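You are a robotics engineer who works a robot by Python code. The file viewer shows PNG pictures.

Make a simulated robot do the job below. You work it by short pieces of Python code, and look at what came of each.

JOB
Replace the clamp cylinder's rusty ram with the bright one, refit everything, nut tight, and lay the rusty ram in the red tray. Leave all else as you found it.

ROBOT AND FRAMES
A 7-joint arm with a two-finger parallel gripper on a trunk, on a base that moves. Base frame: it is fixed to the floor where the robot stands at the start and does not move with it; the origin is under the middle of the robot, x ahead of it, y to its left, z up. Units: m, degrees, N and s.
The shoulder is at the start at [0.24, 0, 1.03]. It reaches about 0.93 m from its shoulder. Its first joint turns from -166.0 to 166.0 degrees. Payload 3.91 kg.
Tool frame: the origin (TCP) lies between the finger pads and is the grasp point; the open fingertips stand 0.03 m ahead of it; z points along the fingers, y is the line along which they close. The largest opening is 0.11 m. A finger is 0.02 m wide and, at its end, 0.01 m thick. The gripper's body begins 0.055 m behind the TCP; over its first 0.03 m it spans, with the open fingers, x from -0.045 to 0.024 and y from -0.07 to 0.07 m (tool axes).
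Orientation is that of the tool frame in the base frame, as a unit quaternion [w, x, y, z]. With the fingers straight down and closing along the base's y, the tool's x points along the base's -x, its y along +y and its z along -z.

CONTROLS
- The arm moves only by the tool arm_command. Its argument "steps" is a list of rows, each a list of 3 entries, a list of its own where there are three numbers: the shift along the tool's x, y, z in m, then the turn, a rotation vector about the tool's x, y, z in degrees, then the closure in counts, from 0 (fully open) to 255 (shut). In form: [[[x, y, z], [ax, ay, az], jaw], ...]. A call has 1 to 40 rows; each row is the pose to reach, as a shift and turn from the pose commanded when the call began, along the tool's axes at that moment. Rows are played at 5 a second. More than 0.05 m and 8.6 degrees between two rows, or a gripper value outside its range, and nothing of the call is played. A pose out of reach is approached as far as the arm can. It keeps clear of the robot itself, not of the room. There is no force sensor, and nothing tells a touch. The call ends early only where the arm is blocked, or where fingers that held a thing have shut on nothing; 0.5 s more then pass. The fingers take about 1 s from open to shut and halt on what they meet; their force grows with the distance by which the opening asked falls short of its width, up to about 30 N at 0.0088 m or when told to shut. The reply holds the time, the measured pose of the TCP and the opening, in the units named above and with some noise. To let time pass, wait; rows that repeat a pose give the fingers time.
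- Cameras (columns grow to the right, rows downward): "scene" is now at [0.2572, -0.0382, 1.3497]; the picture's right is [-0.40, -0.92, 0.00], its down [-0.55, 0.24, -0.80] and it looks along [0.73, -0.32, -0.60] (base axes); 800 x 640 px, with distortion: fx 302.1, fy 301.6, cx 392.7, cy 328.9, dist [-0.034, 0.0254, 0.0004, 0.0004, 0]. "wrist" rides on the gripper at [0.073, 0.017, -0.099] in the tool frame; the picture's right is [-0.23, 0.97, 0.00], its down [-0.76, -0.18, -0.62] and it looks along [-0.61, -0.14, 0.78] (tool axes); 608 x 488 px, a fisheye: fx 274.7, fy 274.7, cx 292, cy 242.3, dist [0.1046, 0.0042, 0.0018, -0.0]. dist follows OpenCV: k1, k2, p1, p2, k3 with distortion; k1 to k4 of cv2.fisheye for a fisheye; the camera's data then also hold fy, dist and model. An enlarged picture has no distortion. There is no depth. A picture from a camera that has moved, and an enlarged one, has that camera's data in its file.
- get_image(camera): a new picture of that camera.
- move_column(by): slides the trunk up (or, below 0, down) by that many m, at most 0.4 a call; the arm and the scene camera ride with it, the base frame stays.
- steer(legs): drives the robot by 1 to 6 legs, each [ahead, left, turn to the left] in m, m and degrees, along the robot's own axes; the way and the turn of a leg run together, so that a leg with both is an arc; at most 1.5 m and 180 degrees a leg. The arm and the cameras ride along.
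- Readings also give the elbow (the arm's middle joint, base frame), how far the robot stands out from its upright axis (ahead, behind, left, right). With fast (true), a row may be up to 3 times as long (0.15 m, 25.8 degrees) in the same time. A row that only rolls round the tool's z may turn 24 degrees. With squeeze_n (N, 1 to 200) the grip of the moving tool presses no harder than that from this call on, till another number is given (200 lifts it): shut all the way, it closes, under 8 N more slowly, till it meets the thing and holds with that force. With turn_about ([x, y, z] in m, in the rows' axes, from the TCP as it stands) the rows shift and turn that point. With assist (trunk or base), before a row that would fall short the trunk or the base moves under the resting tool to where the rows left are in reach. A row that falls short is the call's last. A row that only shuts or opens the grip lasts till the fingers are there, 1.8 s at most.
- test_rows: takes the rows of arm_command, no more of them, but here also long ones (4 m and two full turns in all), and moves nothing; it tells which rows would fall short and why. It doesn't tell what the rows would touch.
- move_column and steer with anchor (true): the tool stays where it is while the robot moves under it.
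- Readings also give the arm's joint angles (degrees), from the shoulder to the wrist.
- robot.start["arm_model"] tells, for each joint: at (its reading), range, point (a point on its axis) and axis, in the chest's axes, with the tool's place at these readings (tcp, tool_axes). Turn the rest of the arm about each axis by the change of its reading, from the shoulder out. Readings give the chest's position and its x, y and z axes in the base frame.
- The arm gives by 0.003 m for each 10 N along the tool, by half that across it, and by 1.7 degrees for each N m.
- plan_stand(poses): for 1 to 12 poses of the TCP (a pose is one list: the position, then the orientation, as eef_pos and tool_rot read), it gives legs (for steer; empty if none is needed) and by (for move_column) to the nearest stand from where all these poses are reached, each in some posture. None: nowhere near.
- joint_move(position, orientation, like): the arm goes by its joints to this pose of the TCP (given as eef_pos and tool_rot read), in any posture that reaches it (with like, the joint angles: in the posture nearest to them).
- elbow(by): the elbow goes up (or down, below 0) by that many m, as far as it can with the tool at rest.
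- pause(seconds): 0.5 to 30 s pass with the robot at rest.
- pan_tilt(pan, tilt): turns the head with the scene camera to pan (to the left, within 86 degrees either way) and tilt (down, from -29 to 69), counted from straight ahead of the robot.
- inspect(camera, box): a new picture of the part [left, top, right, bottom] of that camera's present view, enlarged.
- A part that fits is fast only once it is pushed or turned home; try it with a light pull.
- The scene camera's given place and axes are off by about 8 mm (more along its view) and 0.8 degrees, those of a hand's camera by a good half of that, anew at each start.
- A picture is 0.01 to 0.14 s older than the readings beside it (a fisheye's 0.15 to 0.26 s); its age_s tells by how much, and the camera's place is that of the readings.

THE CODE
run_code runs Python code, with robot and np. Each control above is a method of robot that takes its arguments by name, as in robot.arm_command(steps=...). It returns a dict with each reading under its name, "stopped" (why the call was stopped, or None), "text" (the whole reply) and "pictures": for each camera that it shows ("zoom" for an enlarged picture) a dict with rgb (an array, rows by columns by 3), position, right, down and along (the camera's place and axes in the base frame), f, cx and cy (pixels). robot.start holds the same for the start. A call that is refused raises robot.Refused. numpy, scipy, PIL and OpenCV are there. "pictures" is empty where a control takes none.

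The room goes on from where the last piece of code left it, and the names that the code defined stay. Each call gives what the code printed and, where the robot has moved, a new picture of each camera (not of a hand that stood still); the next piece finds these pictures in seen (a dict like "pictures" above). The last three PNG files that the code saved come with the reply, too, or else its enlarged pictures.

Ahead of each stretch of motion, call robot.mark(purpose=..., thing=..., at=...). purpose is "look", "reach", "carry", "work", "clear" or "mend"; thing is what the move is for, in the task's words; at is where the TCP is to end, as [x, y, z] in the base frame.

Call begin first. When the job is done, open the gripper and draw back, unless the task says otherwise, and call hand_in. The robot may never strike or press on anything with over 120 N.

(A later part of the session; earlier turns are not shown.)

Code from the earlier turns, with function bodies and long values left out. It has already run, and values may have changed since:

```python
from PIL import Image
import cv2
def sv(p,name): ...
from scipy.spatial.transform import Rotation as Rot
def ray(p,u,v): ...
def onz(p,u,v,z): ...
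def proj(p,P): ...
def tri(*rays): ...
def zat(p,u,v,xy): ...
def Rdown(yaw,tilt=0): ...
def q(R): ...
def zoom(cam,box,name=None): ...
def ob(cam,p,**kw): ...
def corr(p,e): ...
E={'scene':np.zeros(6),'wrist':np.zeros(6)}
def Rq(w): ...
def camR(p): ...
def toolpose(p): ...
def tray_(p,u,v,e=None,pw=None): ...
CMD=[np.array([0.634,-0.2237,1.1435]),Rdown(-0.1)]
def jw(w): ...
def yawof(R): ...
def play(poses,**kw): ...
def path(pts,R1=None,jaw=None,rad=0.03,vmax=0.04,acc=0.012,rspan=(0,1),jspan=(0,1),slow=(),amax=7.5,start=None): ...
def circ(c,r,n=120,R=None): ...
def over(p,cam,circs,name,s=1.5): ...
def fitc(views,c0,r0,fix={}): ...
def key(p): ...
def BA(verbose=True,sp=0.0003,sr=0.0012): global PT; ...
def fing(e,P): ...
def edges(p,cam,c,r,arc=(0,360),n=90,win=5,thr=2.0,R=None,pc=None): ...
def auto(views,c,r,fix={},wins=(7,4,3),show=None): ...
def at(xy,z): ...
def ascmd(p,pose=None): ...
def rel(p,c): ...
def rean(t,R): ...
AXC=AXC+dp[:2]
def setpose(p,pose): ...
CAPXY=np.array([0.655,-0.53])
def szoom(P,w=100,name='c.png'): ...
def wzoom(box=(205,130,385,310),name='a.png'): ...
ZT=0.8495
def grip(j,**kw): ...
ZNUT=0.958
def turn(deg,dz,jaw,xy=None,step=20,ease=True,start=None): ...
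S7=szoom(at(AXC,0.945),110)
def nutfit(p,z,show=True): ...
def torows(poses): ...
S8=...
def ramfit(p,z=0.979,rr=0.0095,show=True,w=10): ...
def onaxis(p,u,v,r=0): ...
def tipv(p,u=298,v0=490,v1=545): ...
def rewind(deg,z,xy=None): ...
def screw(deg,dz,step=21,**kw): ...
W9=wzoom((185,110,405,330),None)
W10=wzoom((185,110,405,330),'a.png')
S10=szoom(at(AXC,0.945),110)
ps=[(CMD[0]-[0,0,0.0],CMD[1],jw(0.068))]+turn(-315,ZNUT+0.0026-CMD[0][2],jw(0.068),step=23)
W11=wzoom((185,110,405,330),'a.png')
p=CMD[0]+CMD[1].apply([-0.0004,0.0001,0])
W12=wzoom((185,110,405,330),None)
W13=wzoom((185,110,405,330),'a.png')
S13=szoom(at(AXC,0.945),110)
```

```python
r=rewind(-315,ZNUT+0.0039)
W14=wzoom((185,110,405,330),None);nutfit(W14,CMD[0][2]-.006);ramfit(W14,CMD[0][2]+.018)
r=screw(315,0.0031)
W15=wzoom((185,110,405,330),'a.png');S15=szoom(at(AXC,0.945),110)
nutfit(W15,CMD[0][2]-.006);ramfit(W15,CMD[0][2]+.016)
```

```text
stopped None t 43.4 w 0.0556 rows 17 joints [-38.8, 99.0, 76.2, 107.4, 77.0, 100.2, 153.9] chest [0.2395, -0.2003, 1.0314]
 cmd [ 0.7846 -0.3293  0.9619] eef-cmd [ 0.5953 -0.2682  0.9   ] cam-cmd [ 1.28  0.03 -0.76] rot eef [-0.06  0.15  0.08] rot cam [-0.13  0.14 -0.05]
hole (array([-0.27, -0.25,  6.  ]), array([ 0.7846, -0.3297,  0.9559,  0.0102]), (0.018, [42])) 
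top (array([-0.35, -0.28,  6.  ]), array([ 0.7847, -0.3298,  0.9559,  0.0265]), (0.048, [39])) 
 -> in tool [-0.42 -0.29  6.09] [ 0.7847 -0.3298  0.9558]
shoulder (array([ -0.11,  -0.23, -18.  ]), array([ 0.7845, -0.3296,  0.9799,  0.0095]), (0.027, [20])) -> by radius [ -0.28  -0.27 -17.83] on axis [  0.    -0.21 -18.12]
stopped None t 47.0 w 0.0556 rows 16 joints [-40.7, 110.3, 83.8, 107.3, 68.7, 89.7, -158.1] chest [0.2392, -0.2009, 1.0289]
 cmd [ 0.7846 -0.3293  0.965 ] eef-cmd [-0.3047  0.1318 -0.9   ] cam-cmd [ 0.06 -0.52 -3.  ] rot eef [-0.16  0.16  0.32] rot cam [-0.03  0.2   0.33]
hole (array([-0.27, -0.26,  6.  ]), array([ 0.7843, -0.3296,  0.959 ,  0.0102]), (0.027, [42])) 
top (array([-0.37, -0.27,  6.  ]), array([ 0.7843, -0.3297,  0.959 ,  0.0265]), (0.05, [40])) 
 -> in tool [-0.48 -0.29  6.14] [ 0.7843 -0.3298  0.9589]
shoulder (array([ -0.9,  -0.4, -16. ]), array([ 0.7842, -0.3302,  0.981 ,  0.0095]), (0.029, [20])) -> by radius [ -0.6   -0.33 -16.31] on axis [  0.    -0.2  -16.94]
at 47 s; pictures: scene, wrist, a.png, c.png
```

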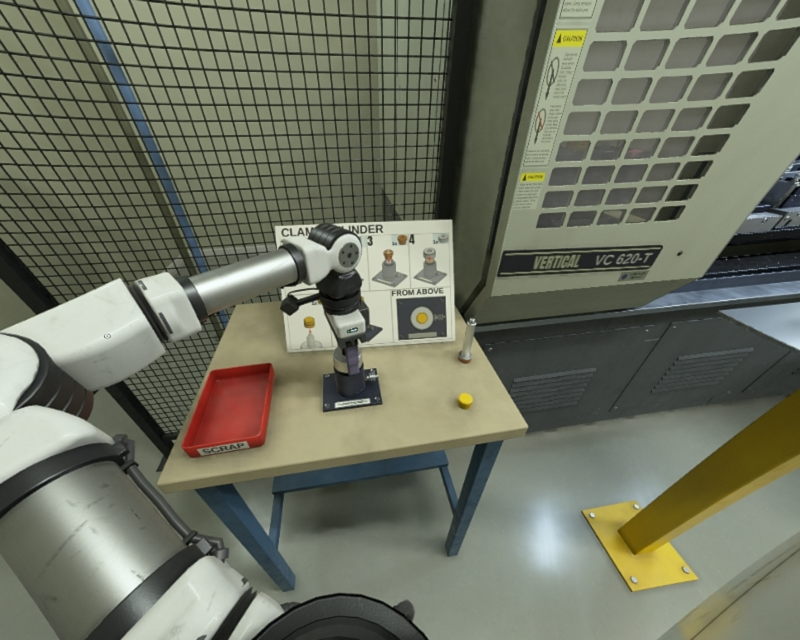

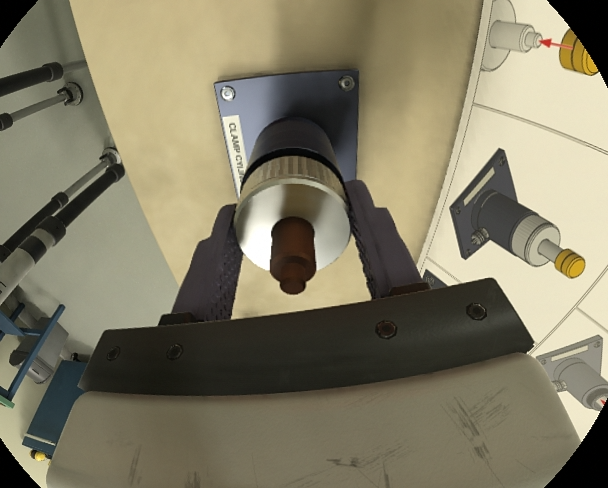

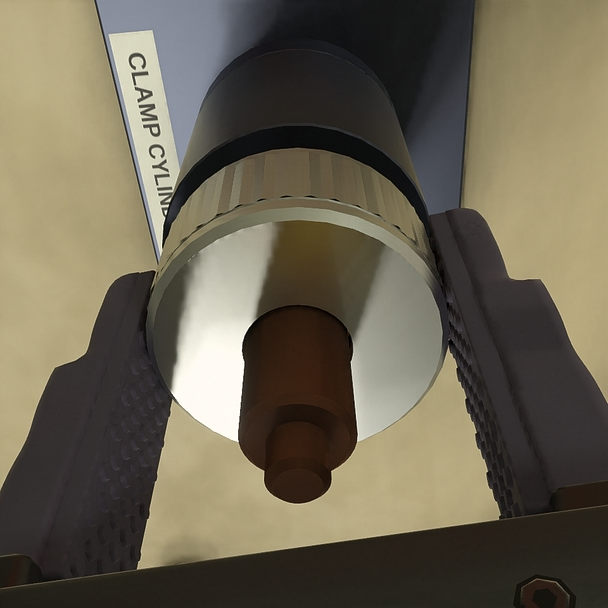

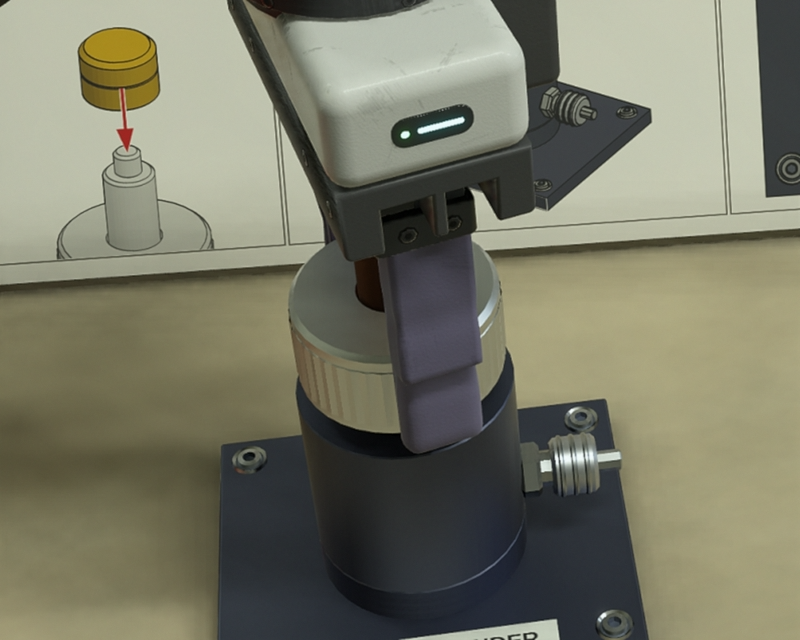

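```python
for n,p,dz in (('S7',S7,0),('S8',S8,.0013),('S10',S10,.0026),('S13',S13,.0039),('S15',S15,.0055)):
    a=auto([('scene',p,(-75,-5))],[0.7846,-0.3289,.9235+dz],.0278,dict(x=0.7846,y=-0.3289,r=.0278),wins=(5,3,2))
    b=auto([('scene',p,(-85,-15))],[0.7846,-0.3289,.9515+dz],.0102,dict(x=0.7846,y=-0.3289,r=.0102),wins=(5,3,2))
    print(n,p['position'],a[0][2].round(5),a[1:],b[0][2].round(5),b[1:])
im=np.hstack([cv2.resize(p['rgb'][260:490,280:400],None,fx=3.2,fy=3.2,interpolation=cv2.INTER_CUBIC) for p in (S10,S13,S15)]);Image.fromarray(im).save('b.png')
```

```text
S7 [ 0.3567 -0.239   1.3496] 0.92432 (0.074, [17]) 0.95146 (0.049, [17])
S8 [ 0.3568 -0.2393  1.3496] 0.92564 (0.068, [17]) 0.9528 (0.088, [17])
S10 [ 0.357  -0.2393  1.3504] 0.92698 (0.084, [17]) 0.95415 (0.068, [17])
S13 [ 0.3572 -0.239   1.3495] 0.92836 (0.092, [17]) 0.95547 (0.07, [17])
S15 [ 0.3567 -0.239   1.3487] 0.92967 (0.075, [17]) 0.95679 (0.054, [17])
at 47 s; pictures: b.png
```

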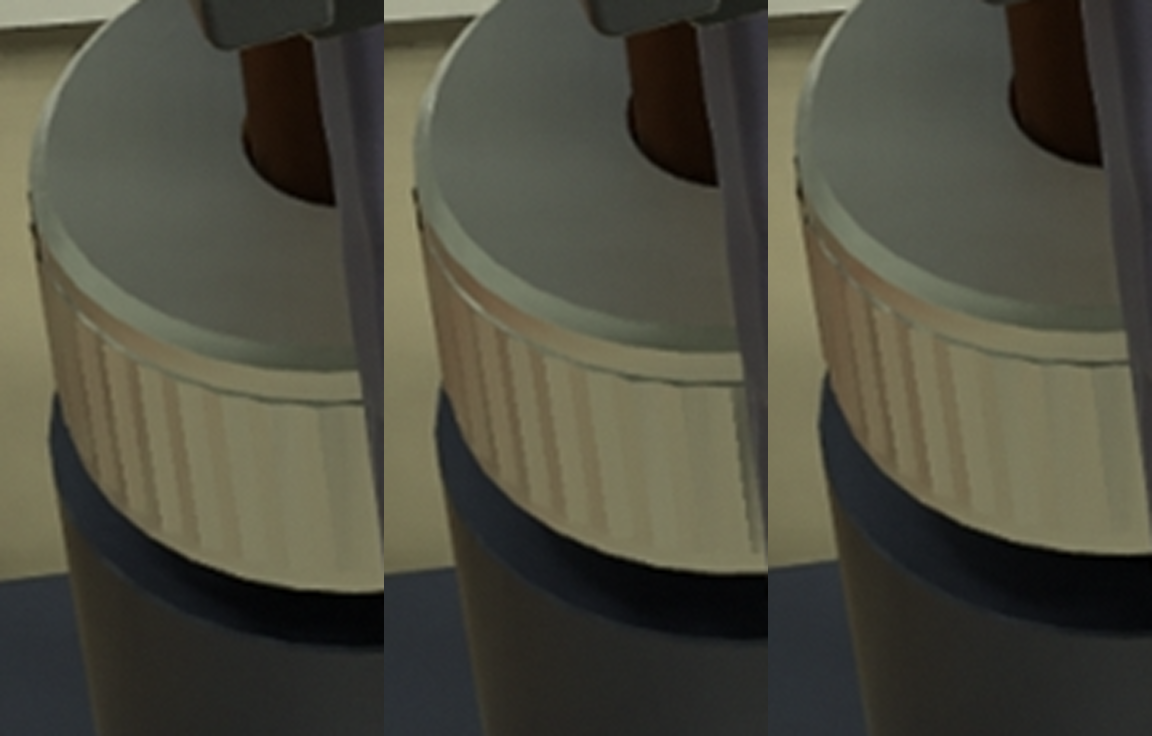

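```python
def nutz(p,g):
    b=auto([('scene',p,(-85,-15))],[0.7846,-0.3289,.9515+g],.0102,dict(x=0.7846,y=-0.3289,r=.0102),wins=(7,3,2))
    a=auto([('scene',p,(-75,-5))],[0.7846,-0.3289,.9243+g],.0278,dict(x=0.7846,y=-0.3289,r=.0278),wins=(7,3,2))
    print('nut rise',round((a[0][2]-.92432)*1000,2),a[1:],round((b[0][2]-.95146)*1000,2),b[1:]);return a[0][2]-.92432
rise=0.00535
for k in range(2):
    r=rewind(-315,ZNUT+rise)
    W14=wzoom((185,110,405,330),None);nutfit(W14,CMD[0][2]-.006)
    r=screw(315,0.0031)
    S15=szoom(at(AXC,0.945),110)
    nr=nutz(S15,rise+0.002);d=nr-rise;rise=nr
    if abs(d-0.00133)>0.0002: break
W15=wzoom((185,110,405,330),'a.png')
```

```text
stopped None t 52.2 w 0.0557 rows 17 joints [-39.0, 100.7, 77.4, 107.1, 75.7, 98.8, 154.5] chest [0.2401, -0.2003, 1.0318]
 cmd [ 0.7846 -0.3293  0.9633] eef-cmd [-0.3047 -0.2682 -1.25  ] cam-cmd [ 0.93  0.39 -2.34] rot eef [ 0.09  0.21 -0.03] rot cam [-0.06  0.24 -0.14]
hole (array([ 0.14, -0.26,  6.  ]), array([ 0.7843, -0.3294,  0.9574,  0.0102]), (0.024, [42])) 
top (array([ 0.1 , -0.27,  6.  ]), array([ 0.7843, -0.3295,  0.9574,  0.0265]), (0.042, [40])) 
 -> in tool [ 0.05 -0.28  6.07] [ 0.7844 -0.3295  0.9573]
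stopped None t 55.9 w 0.0557 rows 16 joints [-40.7, 110.3, 83.6, 107.3, 68.8, 89.9, -157.9] chest [0.2403, -0.2003, 1.0316]
 cmd [ 0.7846 -0.3293  0.9664] eef-cmd [-1.5047 -0.3682 -0.85  ] cam-cmd [ 0.2   1.31 -1.29] rot eef [ 0.08 -0.08  0.  ] rot cam [ 0.04  0.04 -0.03]
nut rise 8.52 (0.227, [17]) 8.47 (0.146, [17])
at 56 s; pictures: scene, wrist, c.png, a.png
```

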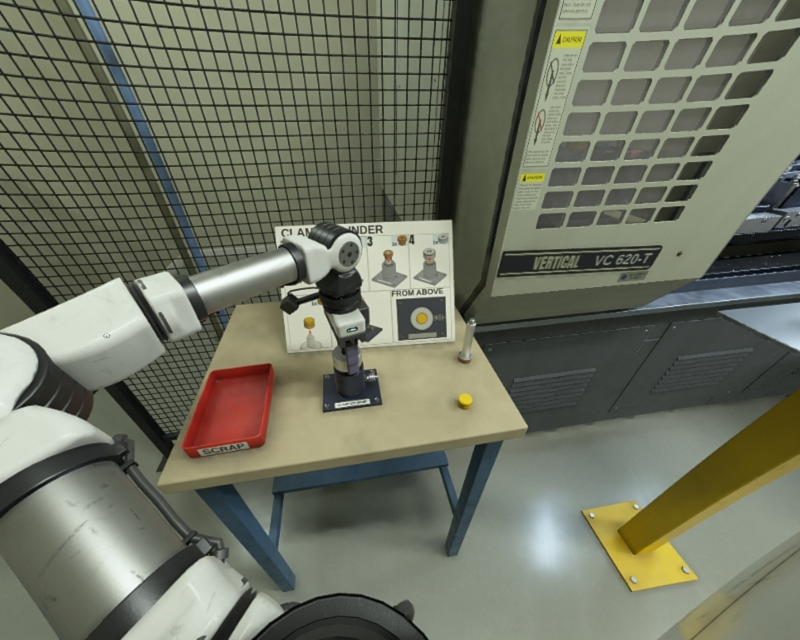

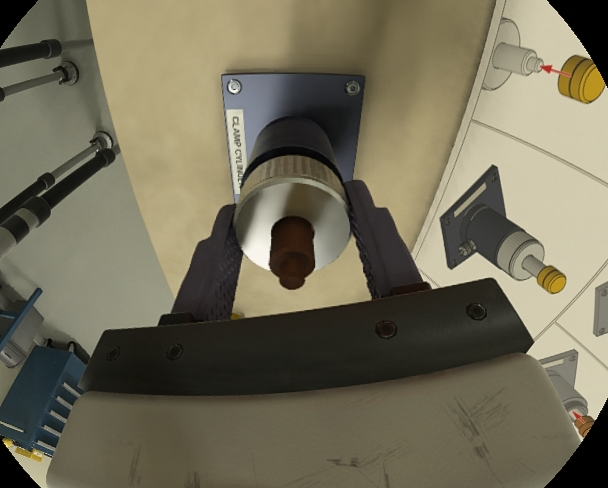

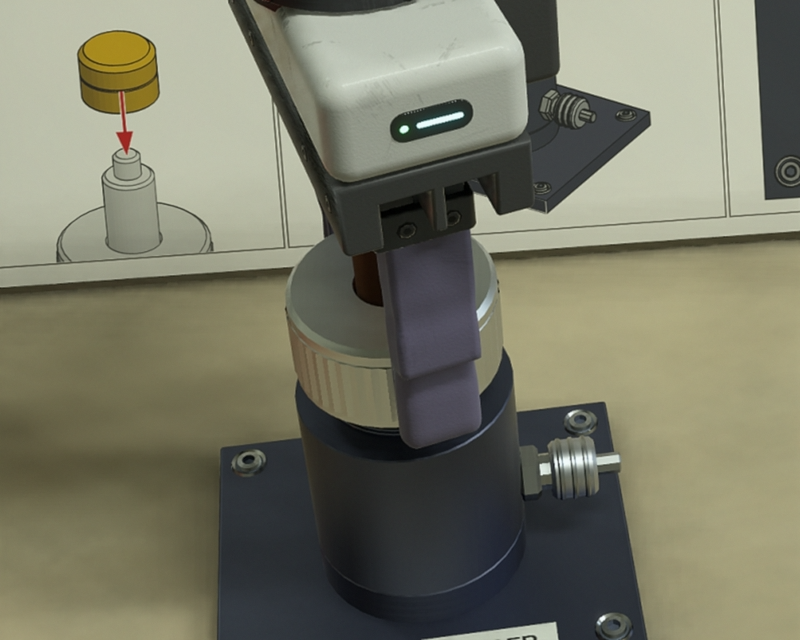

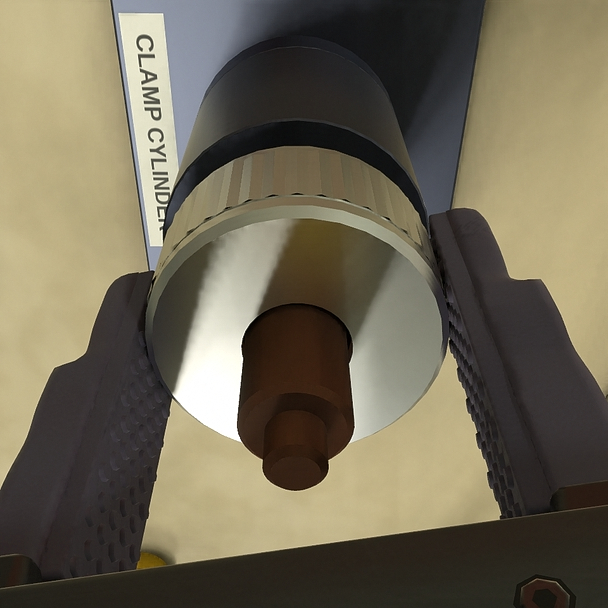

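```python
NUTXY=np.array([0.728,-0.49]);ZNUTT=ZT+0.0335-0.0006;RNUT=Rdown(-115)
nutfit(W15,CMD[0][2]-.006);ramfit(W15,CMD[0][2]+.0135)
robot.mark(purpose='carry',thing='nut',at=at(NUTXY,ZNUTT))
a=CMD[0][:2]+[0,-0.0004]
ps=path([at(a,0.975),at(a,1.06),at(NUTXY,1.03),at(NUTXY,ZNUTT)],RNUT,rad=[0.003,0.03,0.07],rspan=(0.22,0.6),slow=[(0,0.06,0.014),(-0.008,0,0.005)])
t=robot.test_rows(steps=torows(ps))['text'];print(t,len(ps));print(np.array([np.r_[p[0],yawof(p[1])] for p in ps]))
if t.startswith('every'):
    r=play(ps)
    W16=wzoom((185,110,405,330),'a.png');S16=szoom(at(NUTXY,0.87),110);nutfit(W16,CMD[0][2]-.006)
```

```text
hole (array([ 0.09, -0.24,  6.  ]), array([ 0.7844, -0.3292,  0.9605,  0.0102]), (0.022, [42])) 
top (array([-0.02, -0.26,  6.  ]), array([ 0.7843, -0.3293,  0.9605,  0.0265]), (0.042, [42])) 
 -> in tool [-0.05 -0.26  6.05] [ 0.7843 -0.3294  0.9604]
shoulder (array([ -0.74,  -0.7 , -13.5 ]), array([ 0.7839, -0.3301,  0.9799,  0.0096]), (0.026, [20])) -> by radius [ -0.24  -0.59 -14.04] on axis [  0.    -0.54 -14.3 ]
every row is in reach 17
[[   0.7846   -0.3297    0.9735  -90.    ]
 [   0.7846   -0.3297    0.9869  -90.    ]
 [   0.7846   -0.3297    1.0004  -90.    ]
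 [   0.7846   -0.3297    1.0139  -90.    ]
 [   0.7846   -0.3297    1.0274  -90.    ]
 [   0.7834   -0.3332    1.0467  -90.    ]
 [   0.7741   -0.3594    1.0544  -93.7504]
 [   0.7623   -0.3927    1.0482 -100.8617]
 [   0.7512   -0.4243    1.0423 -108.0845]
 [   0.7393   -0.4581    1.0296 -114.2748]
 [   0.7308   -0.4822    1.0015 -115.    ]
 [   0.728    -0.4899    0.9642 -115.    ]
 [   0.728    -0.49      0.9291 -115.    ]
 [   0.728    -0.49      0.9049 -115.    ]
 [   0.728    -0.49      0.8918 -115.    ]
 [   0.728    -0.49      0.8867 -115.    ]
 [   0.728    -0.49      0.8824 -115.    ]]
stopped None t 59.7 w 0.0557 rows 17 joints [-17.1, 104.7, 92.6, 106.3, 76.4, 83.6, -153.4] chest [0.2405, -0.2002, 1.0317]
 cmd [ 0.728  -0.49    0.8824] eef-cmd [ 0.4 -1.  -0.6] cam-cmd [ 1.8   2.48 -3.23] rot eef [0.1  0.06 0.25] rot cam [0.19 0.21 0.21]
hole (array([ 0.01, -0.27,  6.  ]), array([ 0.7278, -0.4899,  0.8764,  0.0102]), (0.026, [42])) 
top (array([-0.08, -0.28,  6.  ]), array([ 0.7277, -0.49  ,  0.8764,  0.0265]), (0.062, [41])) 
 -> in tool [ 0.01 -0.26  5.87] [ 0.7278 -0.4899  0.8765]
at 60 s; pictures: scene, wrist, a.png, c.png
```

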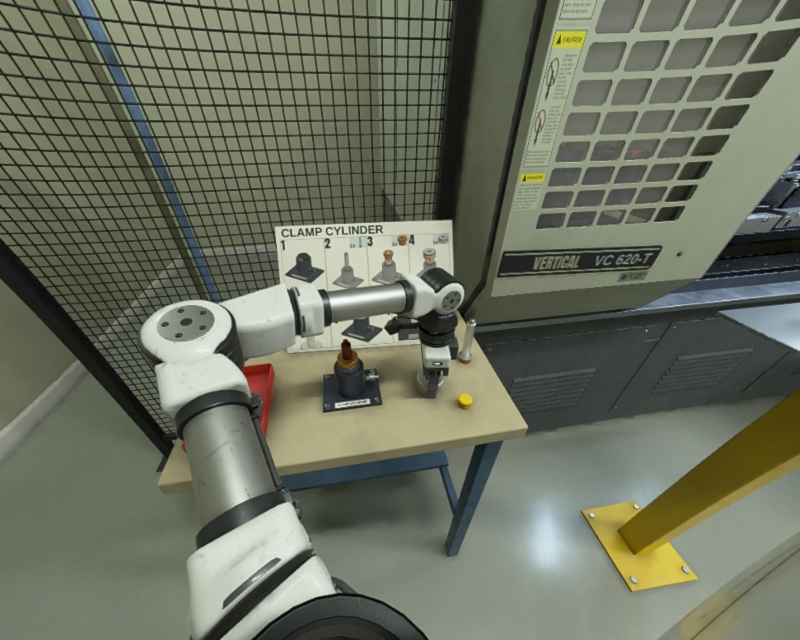

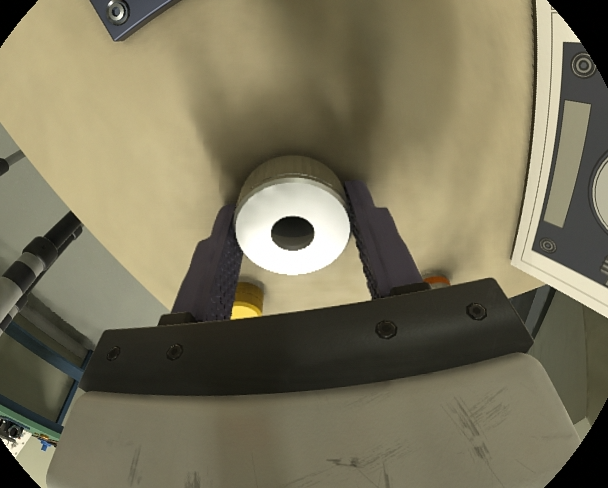

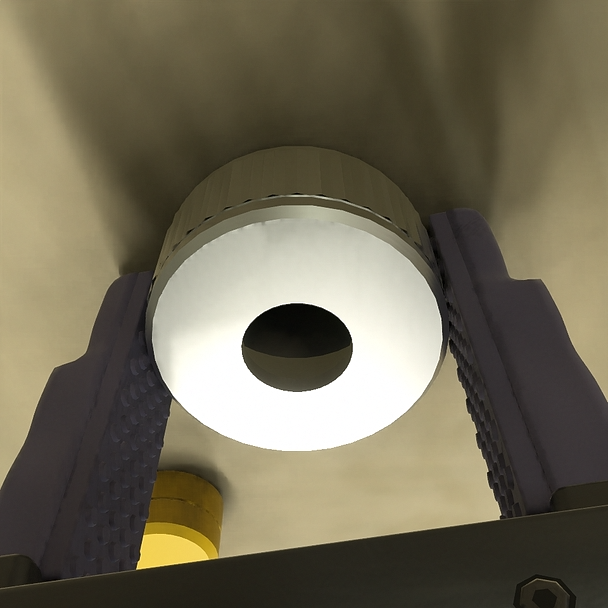

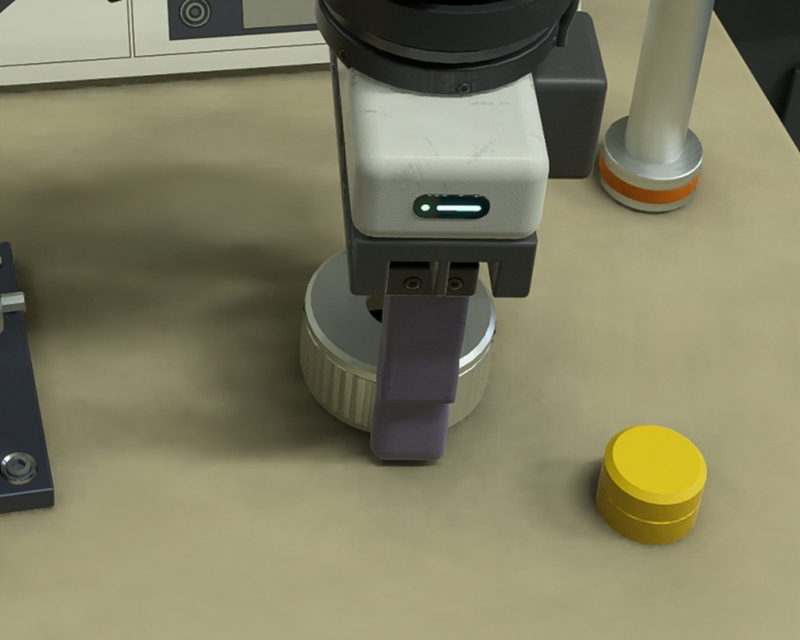

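```python
print('nut bottom',auto([('scene',S16,[(-80,-25),(45,80)])],at(NUTXY,ZT),.0278,dict(z=ZT,r=.0278),wins=(9,4,2)))
print('cap bottom',auto([('scene',S16,[(-80,80)])],at(CAPXY,ZT),.014,dict(z=ZT),wins=(9,4,2)))
S17=szoom(at(AXC,0.945),90,'c.png')
W16b=wzoom((230,125,350,245),'a.png')
```

```text
nut bottom (array([ 0.7278, -0.4893,  0.8495,  0.0278]), 0.102, [21])
cap bottom (array([ 0.6531, -0.5292,  0.8495,  0.014 ]), 0.068, [39])
at 60 s; pictures: c.png, a.png
```

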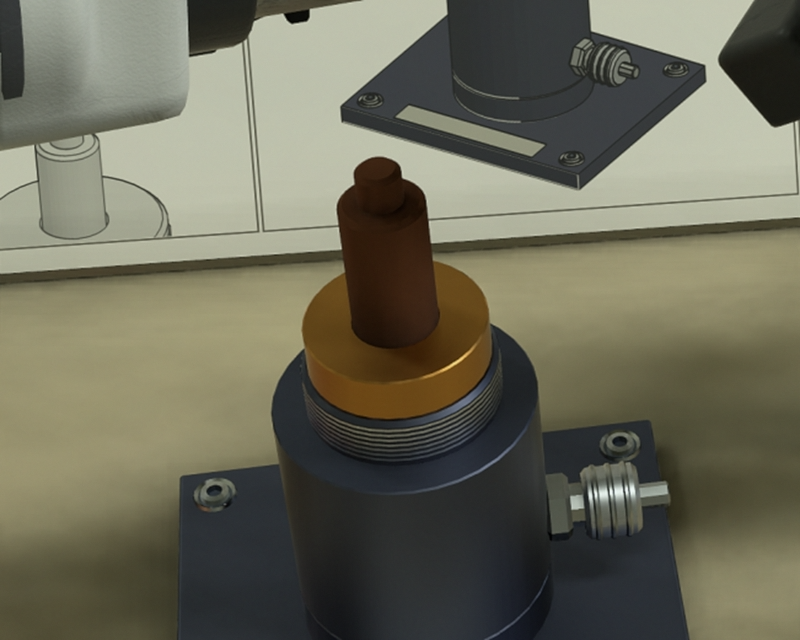

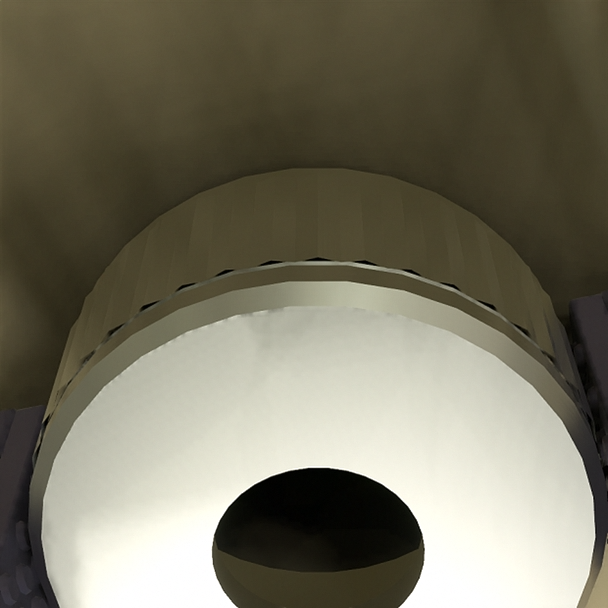

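```python
SAX=dict(x=0.7846,y=-0.3289)
b1=fitc([('scene',S17,[(302,325),(320,362),(350,377),(398,383),(450,368),(480,345),(490,315),(470,280),(325,288)])],[0,0,.947],.021,SAX);print('flange top',b1)
b2=fitc([('scene',S17,[(312,385),(340,409),(398,419),(450,406),(485,376)])],[0,0,.935],.021,SAX);print('flange bottom',b2)
b3=fitc([('scene',S17,[(351,322),(365,341),(396,348),(427,337),(439,315)])],[0,0,.947],.01,SAX);print('hole',b3)
b4=fitc([('scene',S17,[(272,410),(310,470),(400,493),(490,466),(537,390)])],[0,0,.923],.03,SAX);print('body',b4)
b5=fitc([('scene',S17,[(305,385),(335,415),(398,427),(460,411),(497,372)])],[0,0,.934],.022,SAX);print('neck',b5)
b6=fitc([('scene',S17,[(354,174),(378,157),(401,172),(378,187)])],[0,0,.989],.005,SAX);print('spigot',b6)
cs=[auto([('scene',S17,a)],b[0][:3],b[0][3],SAX,wins=(3,2)) for b,a in ((b1,(-150,150)),(b2,(-75,75)),(b3,(-85,85)),(b4,(-110,110)),(b5,(-75,75)),(b6,(100,260)))]
for c in cs: print(c)
over(S17,'scene',[(c[0][:3],c[0][3]) for c in cs],'a.png')
```

```text
flange top (array([ 0.7846, -0.3289,  0.9459,  0.0203]), 0.427)
flange bottom (array([ 0.7846, -0.3289,  0.9358,  0.0208]), 0.182)
hole (array([ 0.7846, -0.3289,  0.9465,  0.0097]), 0.148)
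body (array([ 0.7846, -0.3289,  0.9221,  0.0298]), 0.375)
neck (array([ 0.7846, -0.3289,  0.9345,  0.022 ]), 0.429)
spigot (array([ 0.7846, -0.3289,  0.9886,  0.005 ]), 0.086)
(array([ 0.7846, -0.3289,  0.9467,  0.0202]), 0.204, [69])
(array([ 0.7846, -0.3289,  0.9358,  0.0205]), 0.28, [33])
(array([ 0.7846, -0.3289,  0.9465,  0.0098]), 0.048, [42])
(array([ 0.7846, -0.3289,  0.922 ,  0.03  ]), 0.149, [45])
(array([ 0.7846, -0.3289,  0.9342,  0.0221]), 0.254, [31])
(array([ 0.7846, -0.3289,  0.989 ,  0.0046]), 0.178, [40])
at 60 s; pictures: a.png
```

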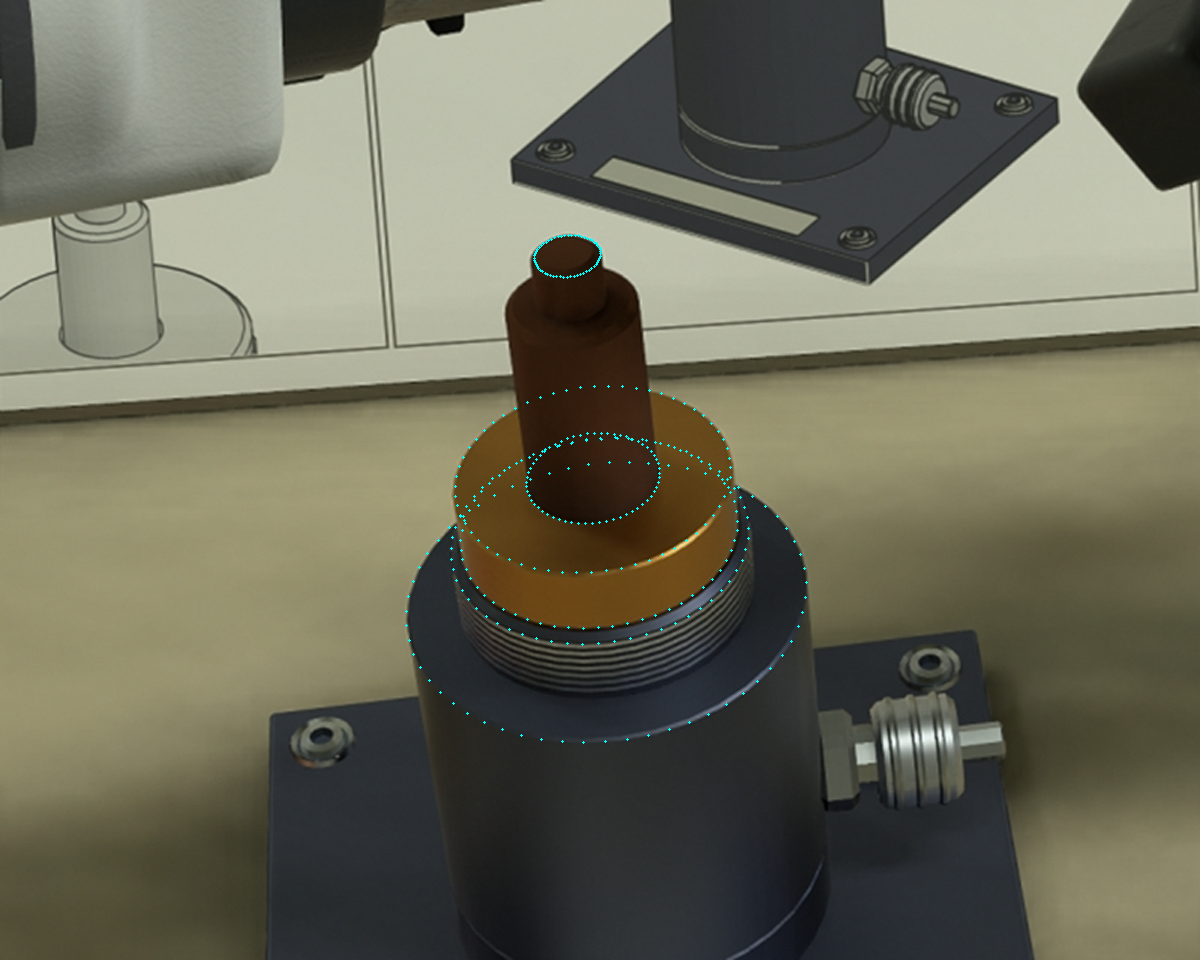

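```python
robot.mark(purpose='clear',thing='nut',at=at(NUTXY,ZNUTT))
r=grip(jw(0.072))
W17=wzoom((185,110,405,330),None);NUTPOS=nutfit(W17,CMD[0][2]-.006)
ZB_=0.9667;RB=Rdown(-104);AXN=np.array([0.7844,-0.3296])
def soft(ps,f=0.12):
    a,b=ps[-2],ps[-1]
    return ps[:-1]+[(b[0]+(a[0]-b[0])*f,b[1]*Rot.from_rotvec((b[1].inv()*a[1]).as_rotvec()*f),b[2]),b]
robot.mark(purpose='reach',thing='bush',at=at(AXN,ZB_))
ps=soft(path([at(NUTXY,1.03),at(AXN,1.06),at(AXN,ZB_)],RB,jw(0.062),rad=[0.08,0.035],rspan=(0.2,0.7),jspan=(0.3,1),slow=[(-0.06,0,0.02)]))
t=robot.test_rows(steps=torows(ps))['text'];print(t,len(ps))
if t.startswith('every'):
    r=play(ps)
    W18=wzoom((185,110,405,330),'a.png');S18=szoom(at(AXC,0.945),100)
    ramfit(W18,0.9798)
    ST=zoom('scene',[170,335,340,471],'b.png')
```

```text
stopped None t 60.7 w 0.0717 rows 1 joints [-17.1, 104.6, 92.6, 106.3, 76.4, 83.5, -153.4] chest [0.2404, -0.2002, 1.0318]
 cmd [ 0.728  -0.49    0.8824] eef-cmd [ 0.3 -1.  -0.6] cam-cmd [ 1.69  2.44 -3.19] rot eef [0.1  0.06 0.25] rot cam [0.16 0.21 0.21]
hole (array([ 0.34, -0.22,  6.  ]), array([ 0.7279, -0.4896,  0.8764,  0.0102]), (0.024, [42])) 
top (array([ 0.29, -0.22,  6.  ]), array([ 0.7279, -0.4896,  0.8764,  0.0264]), (0.039, [39])) 
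 -> in tool [ 0.12 -0.26  6.24] [ 0.7278 -0.4898  0.8762]
every row is in reach 15
stopped None t 64.0 w 0.0617 rows 15 joints [-40.2, 107.9, 81.8, 106.9, 70.5, 92.7, -144.4] chest [0.2404, -0.2002, 1.0317]
 cmd [ 0.7844 -0.3296  0.9667] eef-cmd [ 0.6 -0.4 -1. ] cam-cmd [ 3.15  1.36 -1.18] rot eef [ 0.34  0.12 -0.13] rot cam [ 0.38  0.27 -0.03]
shoulder (array([  1.37,  -0.34, -13.1 ]), array([ 0.7844, -0.3282,  0.9798,  0.0093]), (0.042, [20])) -> by radius [ -0.49  -0.76 -11.02] on axis [  0.    -0.65 -11.56]
at 64 s; pictures: scene, wrist, a.png, c.png, b.png
```

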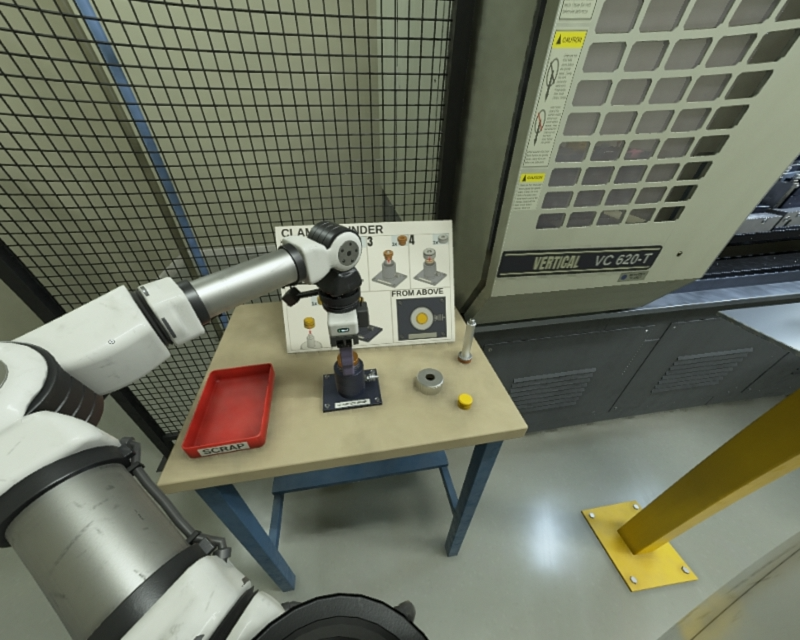

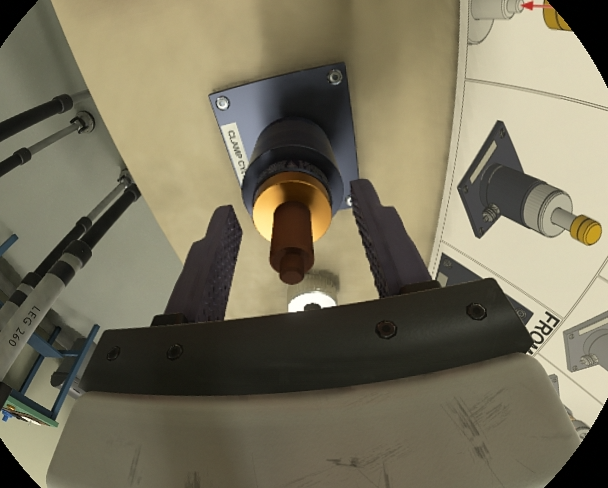

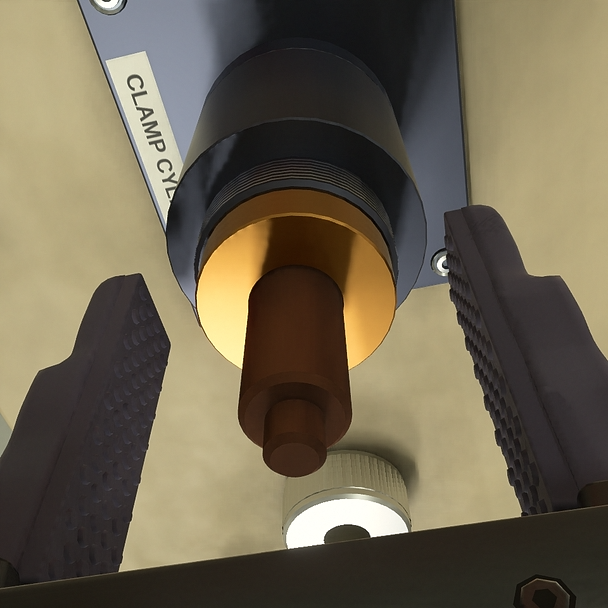

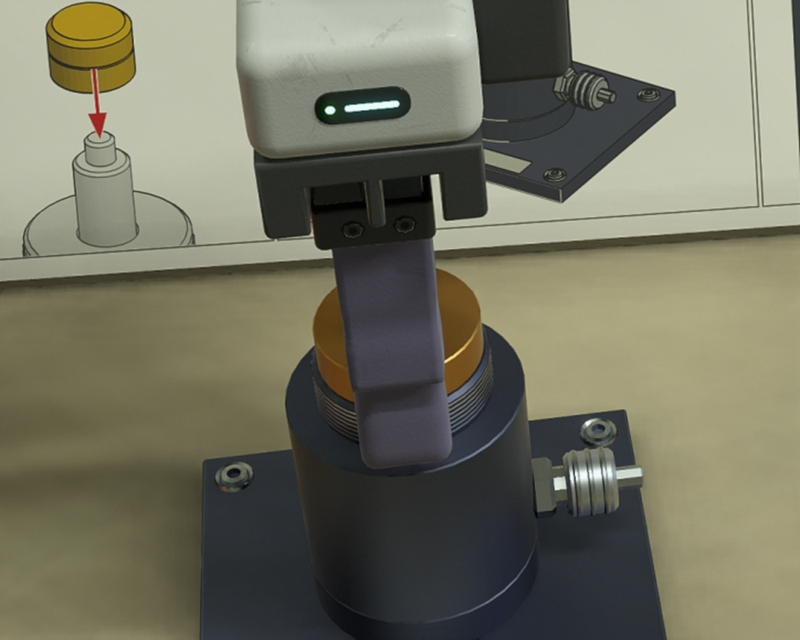

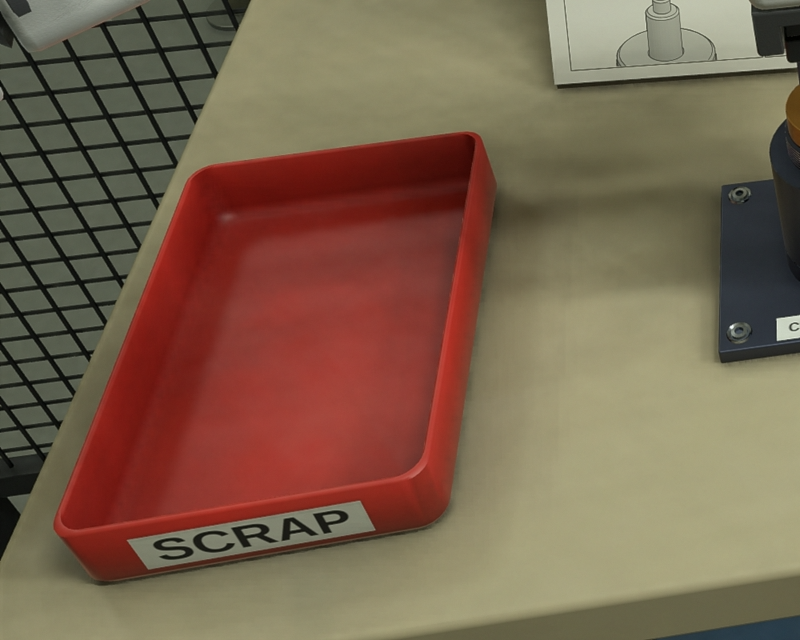

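```python
def bushfit(p,z,show=True,arc=[(-40,40),(60,130),(230,300)],w=10):
    c3=auto([('wrist',p,arc)],at(p['tcp'],z),.0203,dict(z=z),wins=(w,4,2))
    pc=corr(p,E['wrist']);X=pc['position']+(c3[0][:3]-pc['position'])*.0203/c3[0][3]
    if show: print('bush',rel(p,c3),'\n -> in tool',(p['R'].inv().apply(X-p['tcp'])*1000).round(2),X)
    return X
bushfit(W18,0.9465)
p=CMD[0]+CMD[1].apply([-0.0002,-0.0004,0])
r=play([(p,CMD[1],jw(0.052)),(p,CMD[1],255)])
W19=wzoom((185,110,405,330),'a.png');S19=szoom(at(AXC,0.945),100)
ramfit(W19,0.9795);bushfit(W19,0.9465,arc=[(-40,40),(110,135),(225,250)])
Tc=corr(ST,E['scene'])
for u,v in [(112,582),(425,527),(450,495),(496,195)]: print('bottom',onz(Tc,u,v,ZT))
for h in (0.03,0.035):
    print(h,[onz(Tc,u,v,ZT+h)[:2] for u,v in [(85,535),(405,478),(430,455),(482,150),(460,132),(210,166),(188,181),(56,515)]])
```

```text
bush (array([ 0.23, -0.41, 20.2 ]), array([ 0.7841, -0.3293,  0.9465,  0.0197]), (0.136, [51])) 
 -> in tool [-1.87 -0.88 23.47] [ 0.7831 -0.3312  0.9432]
stopped None t 65.5 w 0.0402 rows 2 joints [-40.2, 108.0, 81.7, 107.0, 70.3, 92.6, -145.0] chest [0.2404, -0.2002, 1.0317]
 cmd [ 0.784  -0.3297  0.9667] eef-cmd [0.4365 0.8973 2.1   ] cam-cmd [ 0.55  0.62 -0.05] rot eef [0.18 0.14 0.19] rot cam [0.26 0.25 0.34]
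shoulder (array([  1.09,   0.01, -12.8 ]), array([ 0.7842, -0.3286,  0.9795,  0.0094]), (0.073, [20])) -> by radius [ -0.04  -0.23 -11.54] on axis [  0.    -0.23 -11.58]
bush (array([ 0.8 , -0.09, 20.2 ]), array([ 0.7841, -0.3289,  0.9465,  0.0198]), (0.129, [28])) 
 -> in tool [-1.06 -0.5  23.09] [ 0.7832 -0.3306  0.9436]
bottom [ 0.7448 -0.0272  0.8495]
bottom [ 0.721  -0.1358  0.8495]
bottom [ 0.7314 -0.146   0.8495]
bottom [ 0.8912 -0.1828  0.8495]
0.03 [array([ 0.7453, -0.0291]), array([ 0.7229, -0.1364]), array([ 0.7294, -0.1458]), array([ 0.8916, -0.1832]), array([ 0.9085, -0.175 ]), array([ 0.9316, -0.0663]), array([ 0.9251, -0.0573]), array([ 0.7585, -0.0188])]
0.035 [array([ 0.7411, -0.0313]), array([ 0.719 , -0.1374]), array([ 0.7254, -0.1467]), array([ 0.8859, -0.1837]), array([ 0.9026, -0.1756]), array([ 0.9255, -0.068 ]), array([ 0.919 , -0.0591]), array([ 0.7542, -0.021 ])]
at 66 s; pictures: scene, wrist, a.png, c.png
```

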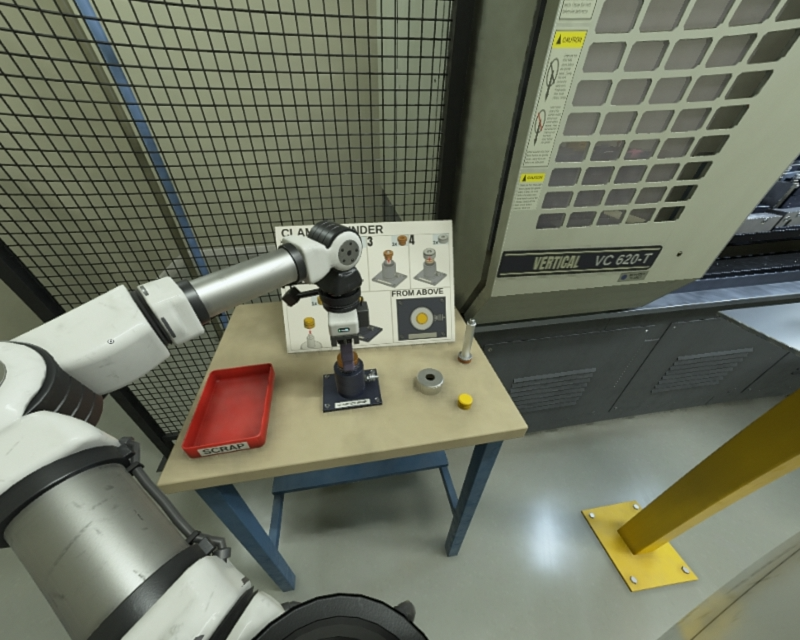

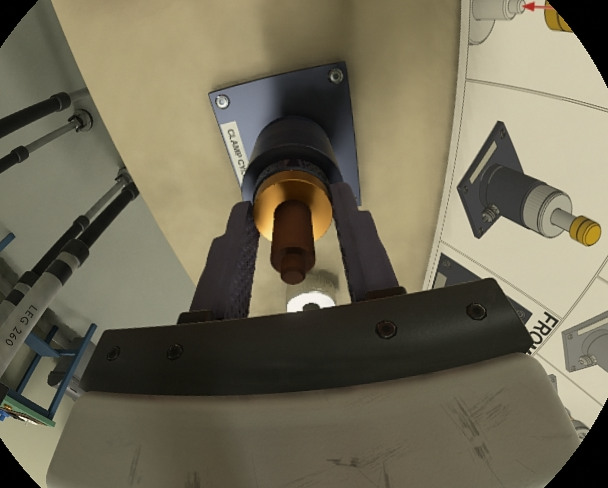

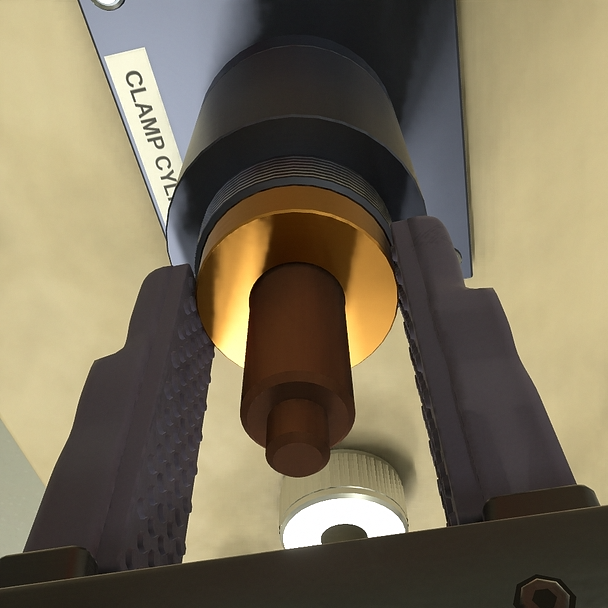

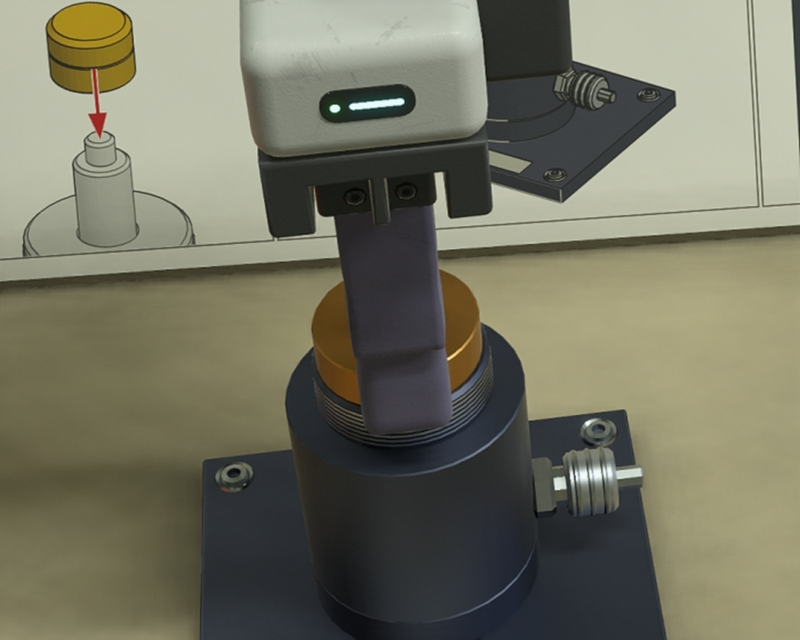

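```python
AXB=CMD[0][:2].copy()
robot.mark(purpose='work',thing='bush',at=at(AXB,ZB_+0.084))
r=play(soft(path([at(AXB,ZB_+0.084)],vmax=0.016,acc=0.005,slow=[(0,0.012,0.006)])))
W20=wzoom((185,110,405,330),'a.png');S20=szoom(at(AXC,0.975),110)
bushfit(W20,CMD[0][2]-.021,arc=[(-40,40),(110,250)])
```

```text
stopped None t 67.7 w 0.0402 rows 10 joints [-39.6, 114.0, 75.4, 100.4, 63.4, 99.0, -142.5] chest [0.2404, -0.2002, 1.0317]
 cmd [ 0.784  -0.3297  1.0507] eef-cmd [ 1.0365 -1.1027  0.4   ] cam-cmd [ 1.22 -0.37 -0.85] rot eef [ 0.16 -0.02  0.19] rot cam [0.26 0.09 0.16]
bush (array([ 0.21, -0.15, 21.  ]), array([ 0.7839, -0.3295,  1.0297,  0.02  ]), (0.13, [48])) 
 -> in tool [-0.86 -0.38 22.68] [ 0.7834 -0.3304  1.028 ]
at 68 s; pictures: scene, wrist, a.png, c.png
```

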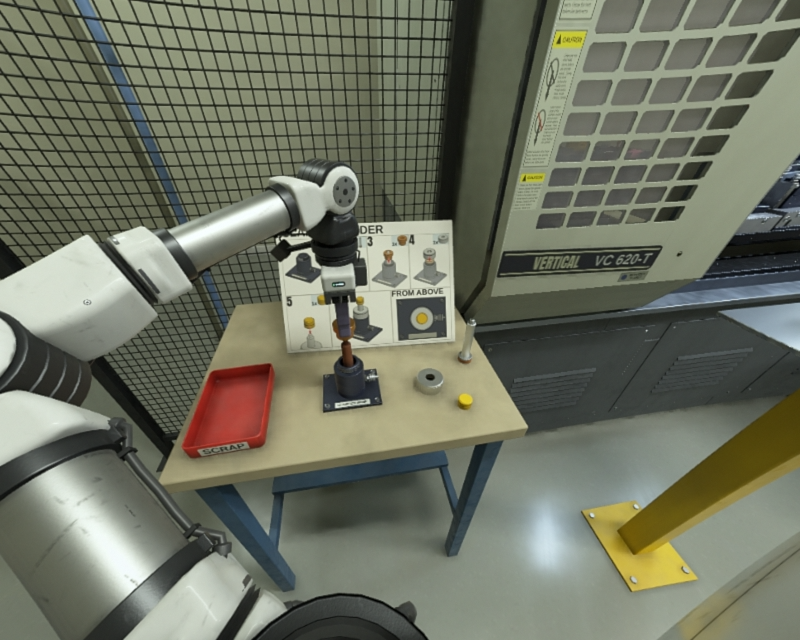

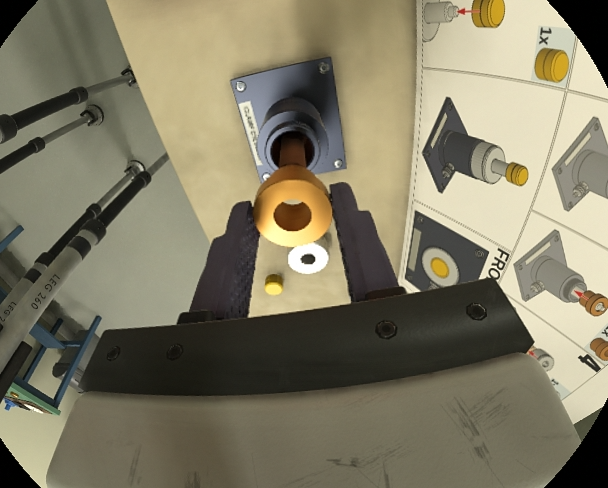

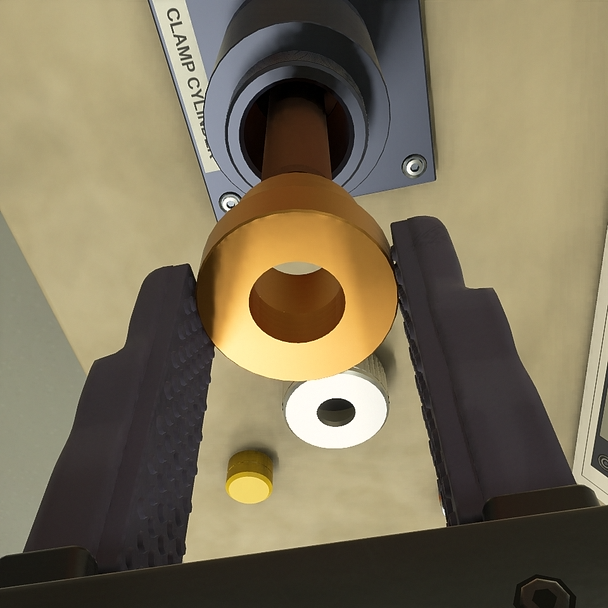

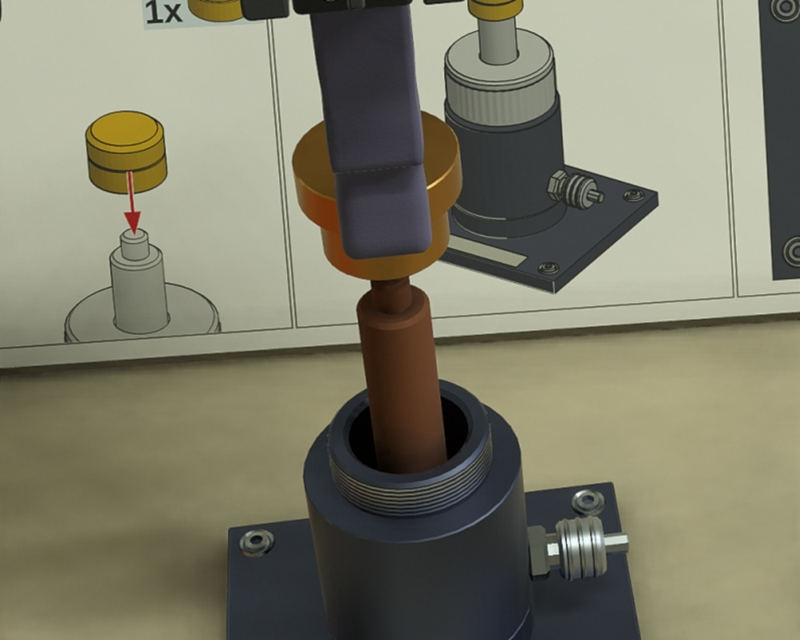

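```python
t1=auto([('scene',S20,[(50,130),(230,300)])],at(AXB,1.03),.0202,dict(z=1.0305),wins=(8,4,2));print('top',t1)
f=dict(x=t1[0][0],y=t1[0][1])
b=fitc([('scene',S20,[(324,243),(335,264),(360,276),(388,279),(420,273),(443,255),(449,235)])],[0,0,1.0],.016,f);print(b)
b=auto([('scene',S20,(-80,80))],b[0][:3],b[0][3],f,wins=(3,2));print('bottom',b)
n1=fitc([('scene',S20,[(344,428),(360,458),(412,475),(460,457),(476,425),(455,396),(360,402)])],[0,0,.935],.018,SAX);print('mouth',n1)
n2=fitc([('scene',S20,[(350,432),(362,410),(450,402),(469,428),(360,455)])],[0,0,.935],.016,SAX);print('bore',n2)
def bushhole(p,show=True):
    z=p['tcp'][2]-.0215
    c3=auto([('wrist',p,(0,360))],at(p['tcp'],z),.0098,dict(z=z),wins=(8,4,2))
    c4=auto([('wrist',p,(110,250))],c3[0][:3],.02,dict(z=z),wins=(5,3,2))
    if show: print('hole',rel(p,c3),'\nrim',rel(p,c4))
    return c3,c4
bushhole(W20)
sv(dict(rgb=cv2.resize(S20['rgb'][90:350,260:500],None,fx=3,fy=3,interpolation=cv2.INTER_CUBIC)),'a.png')
```

```text
top (array([ 0.7827, -0.3286,  1.0305,  0.0205]), 0.171, [29])
(array([ 0.7827, -0.3286,  1.003 ,  0.0158]), 0.487)
bottom (array([ 0.7827, -0.3286,  1.0031,  0.0159]), 0.098, [39])
mouth (array([ 0.7846, -0.3289,  0.9349,  0.0179]), 0.818)
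bore (array([ 0.7846, -0.3289,  0.9347,  0.0156]), 0.523)
hole (array([-0.07, -0.29, 21.5 ]), array([ 0.7837, -0.3297,  1.0292,  0.0097]), (0.04, [89])) 
rim (array([-0.33, -0.23, 21.5 ]), array([ 0.7837, -0.33  ,  1.0292,  0.0199]), (0.137, [35]))
at 68 s; pictures: a.png
```

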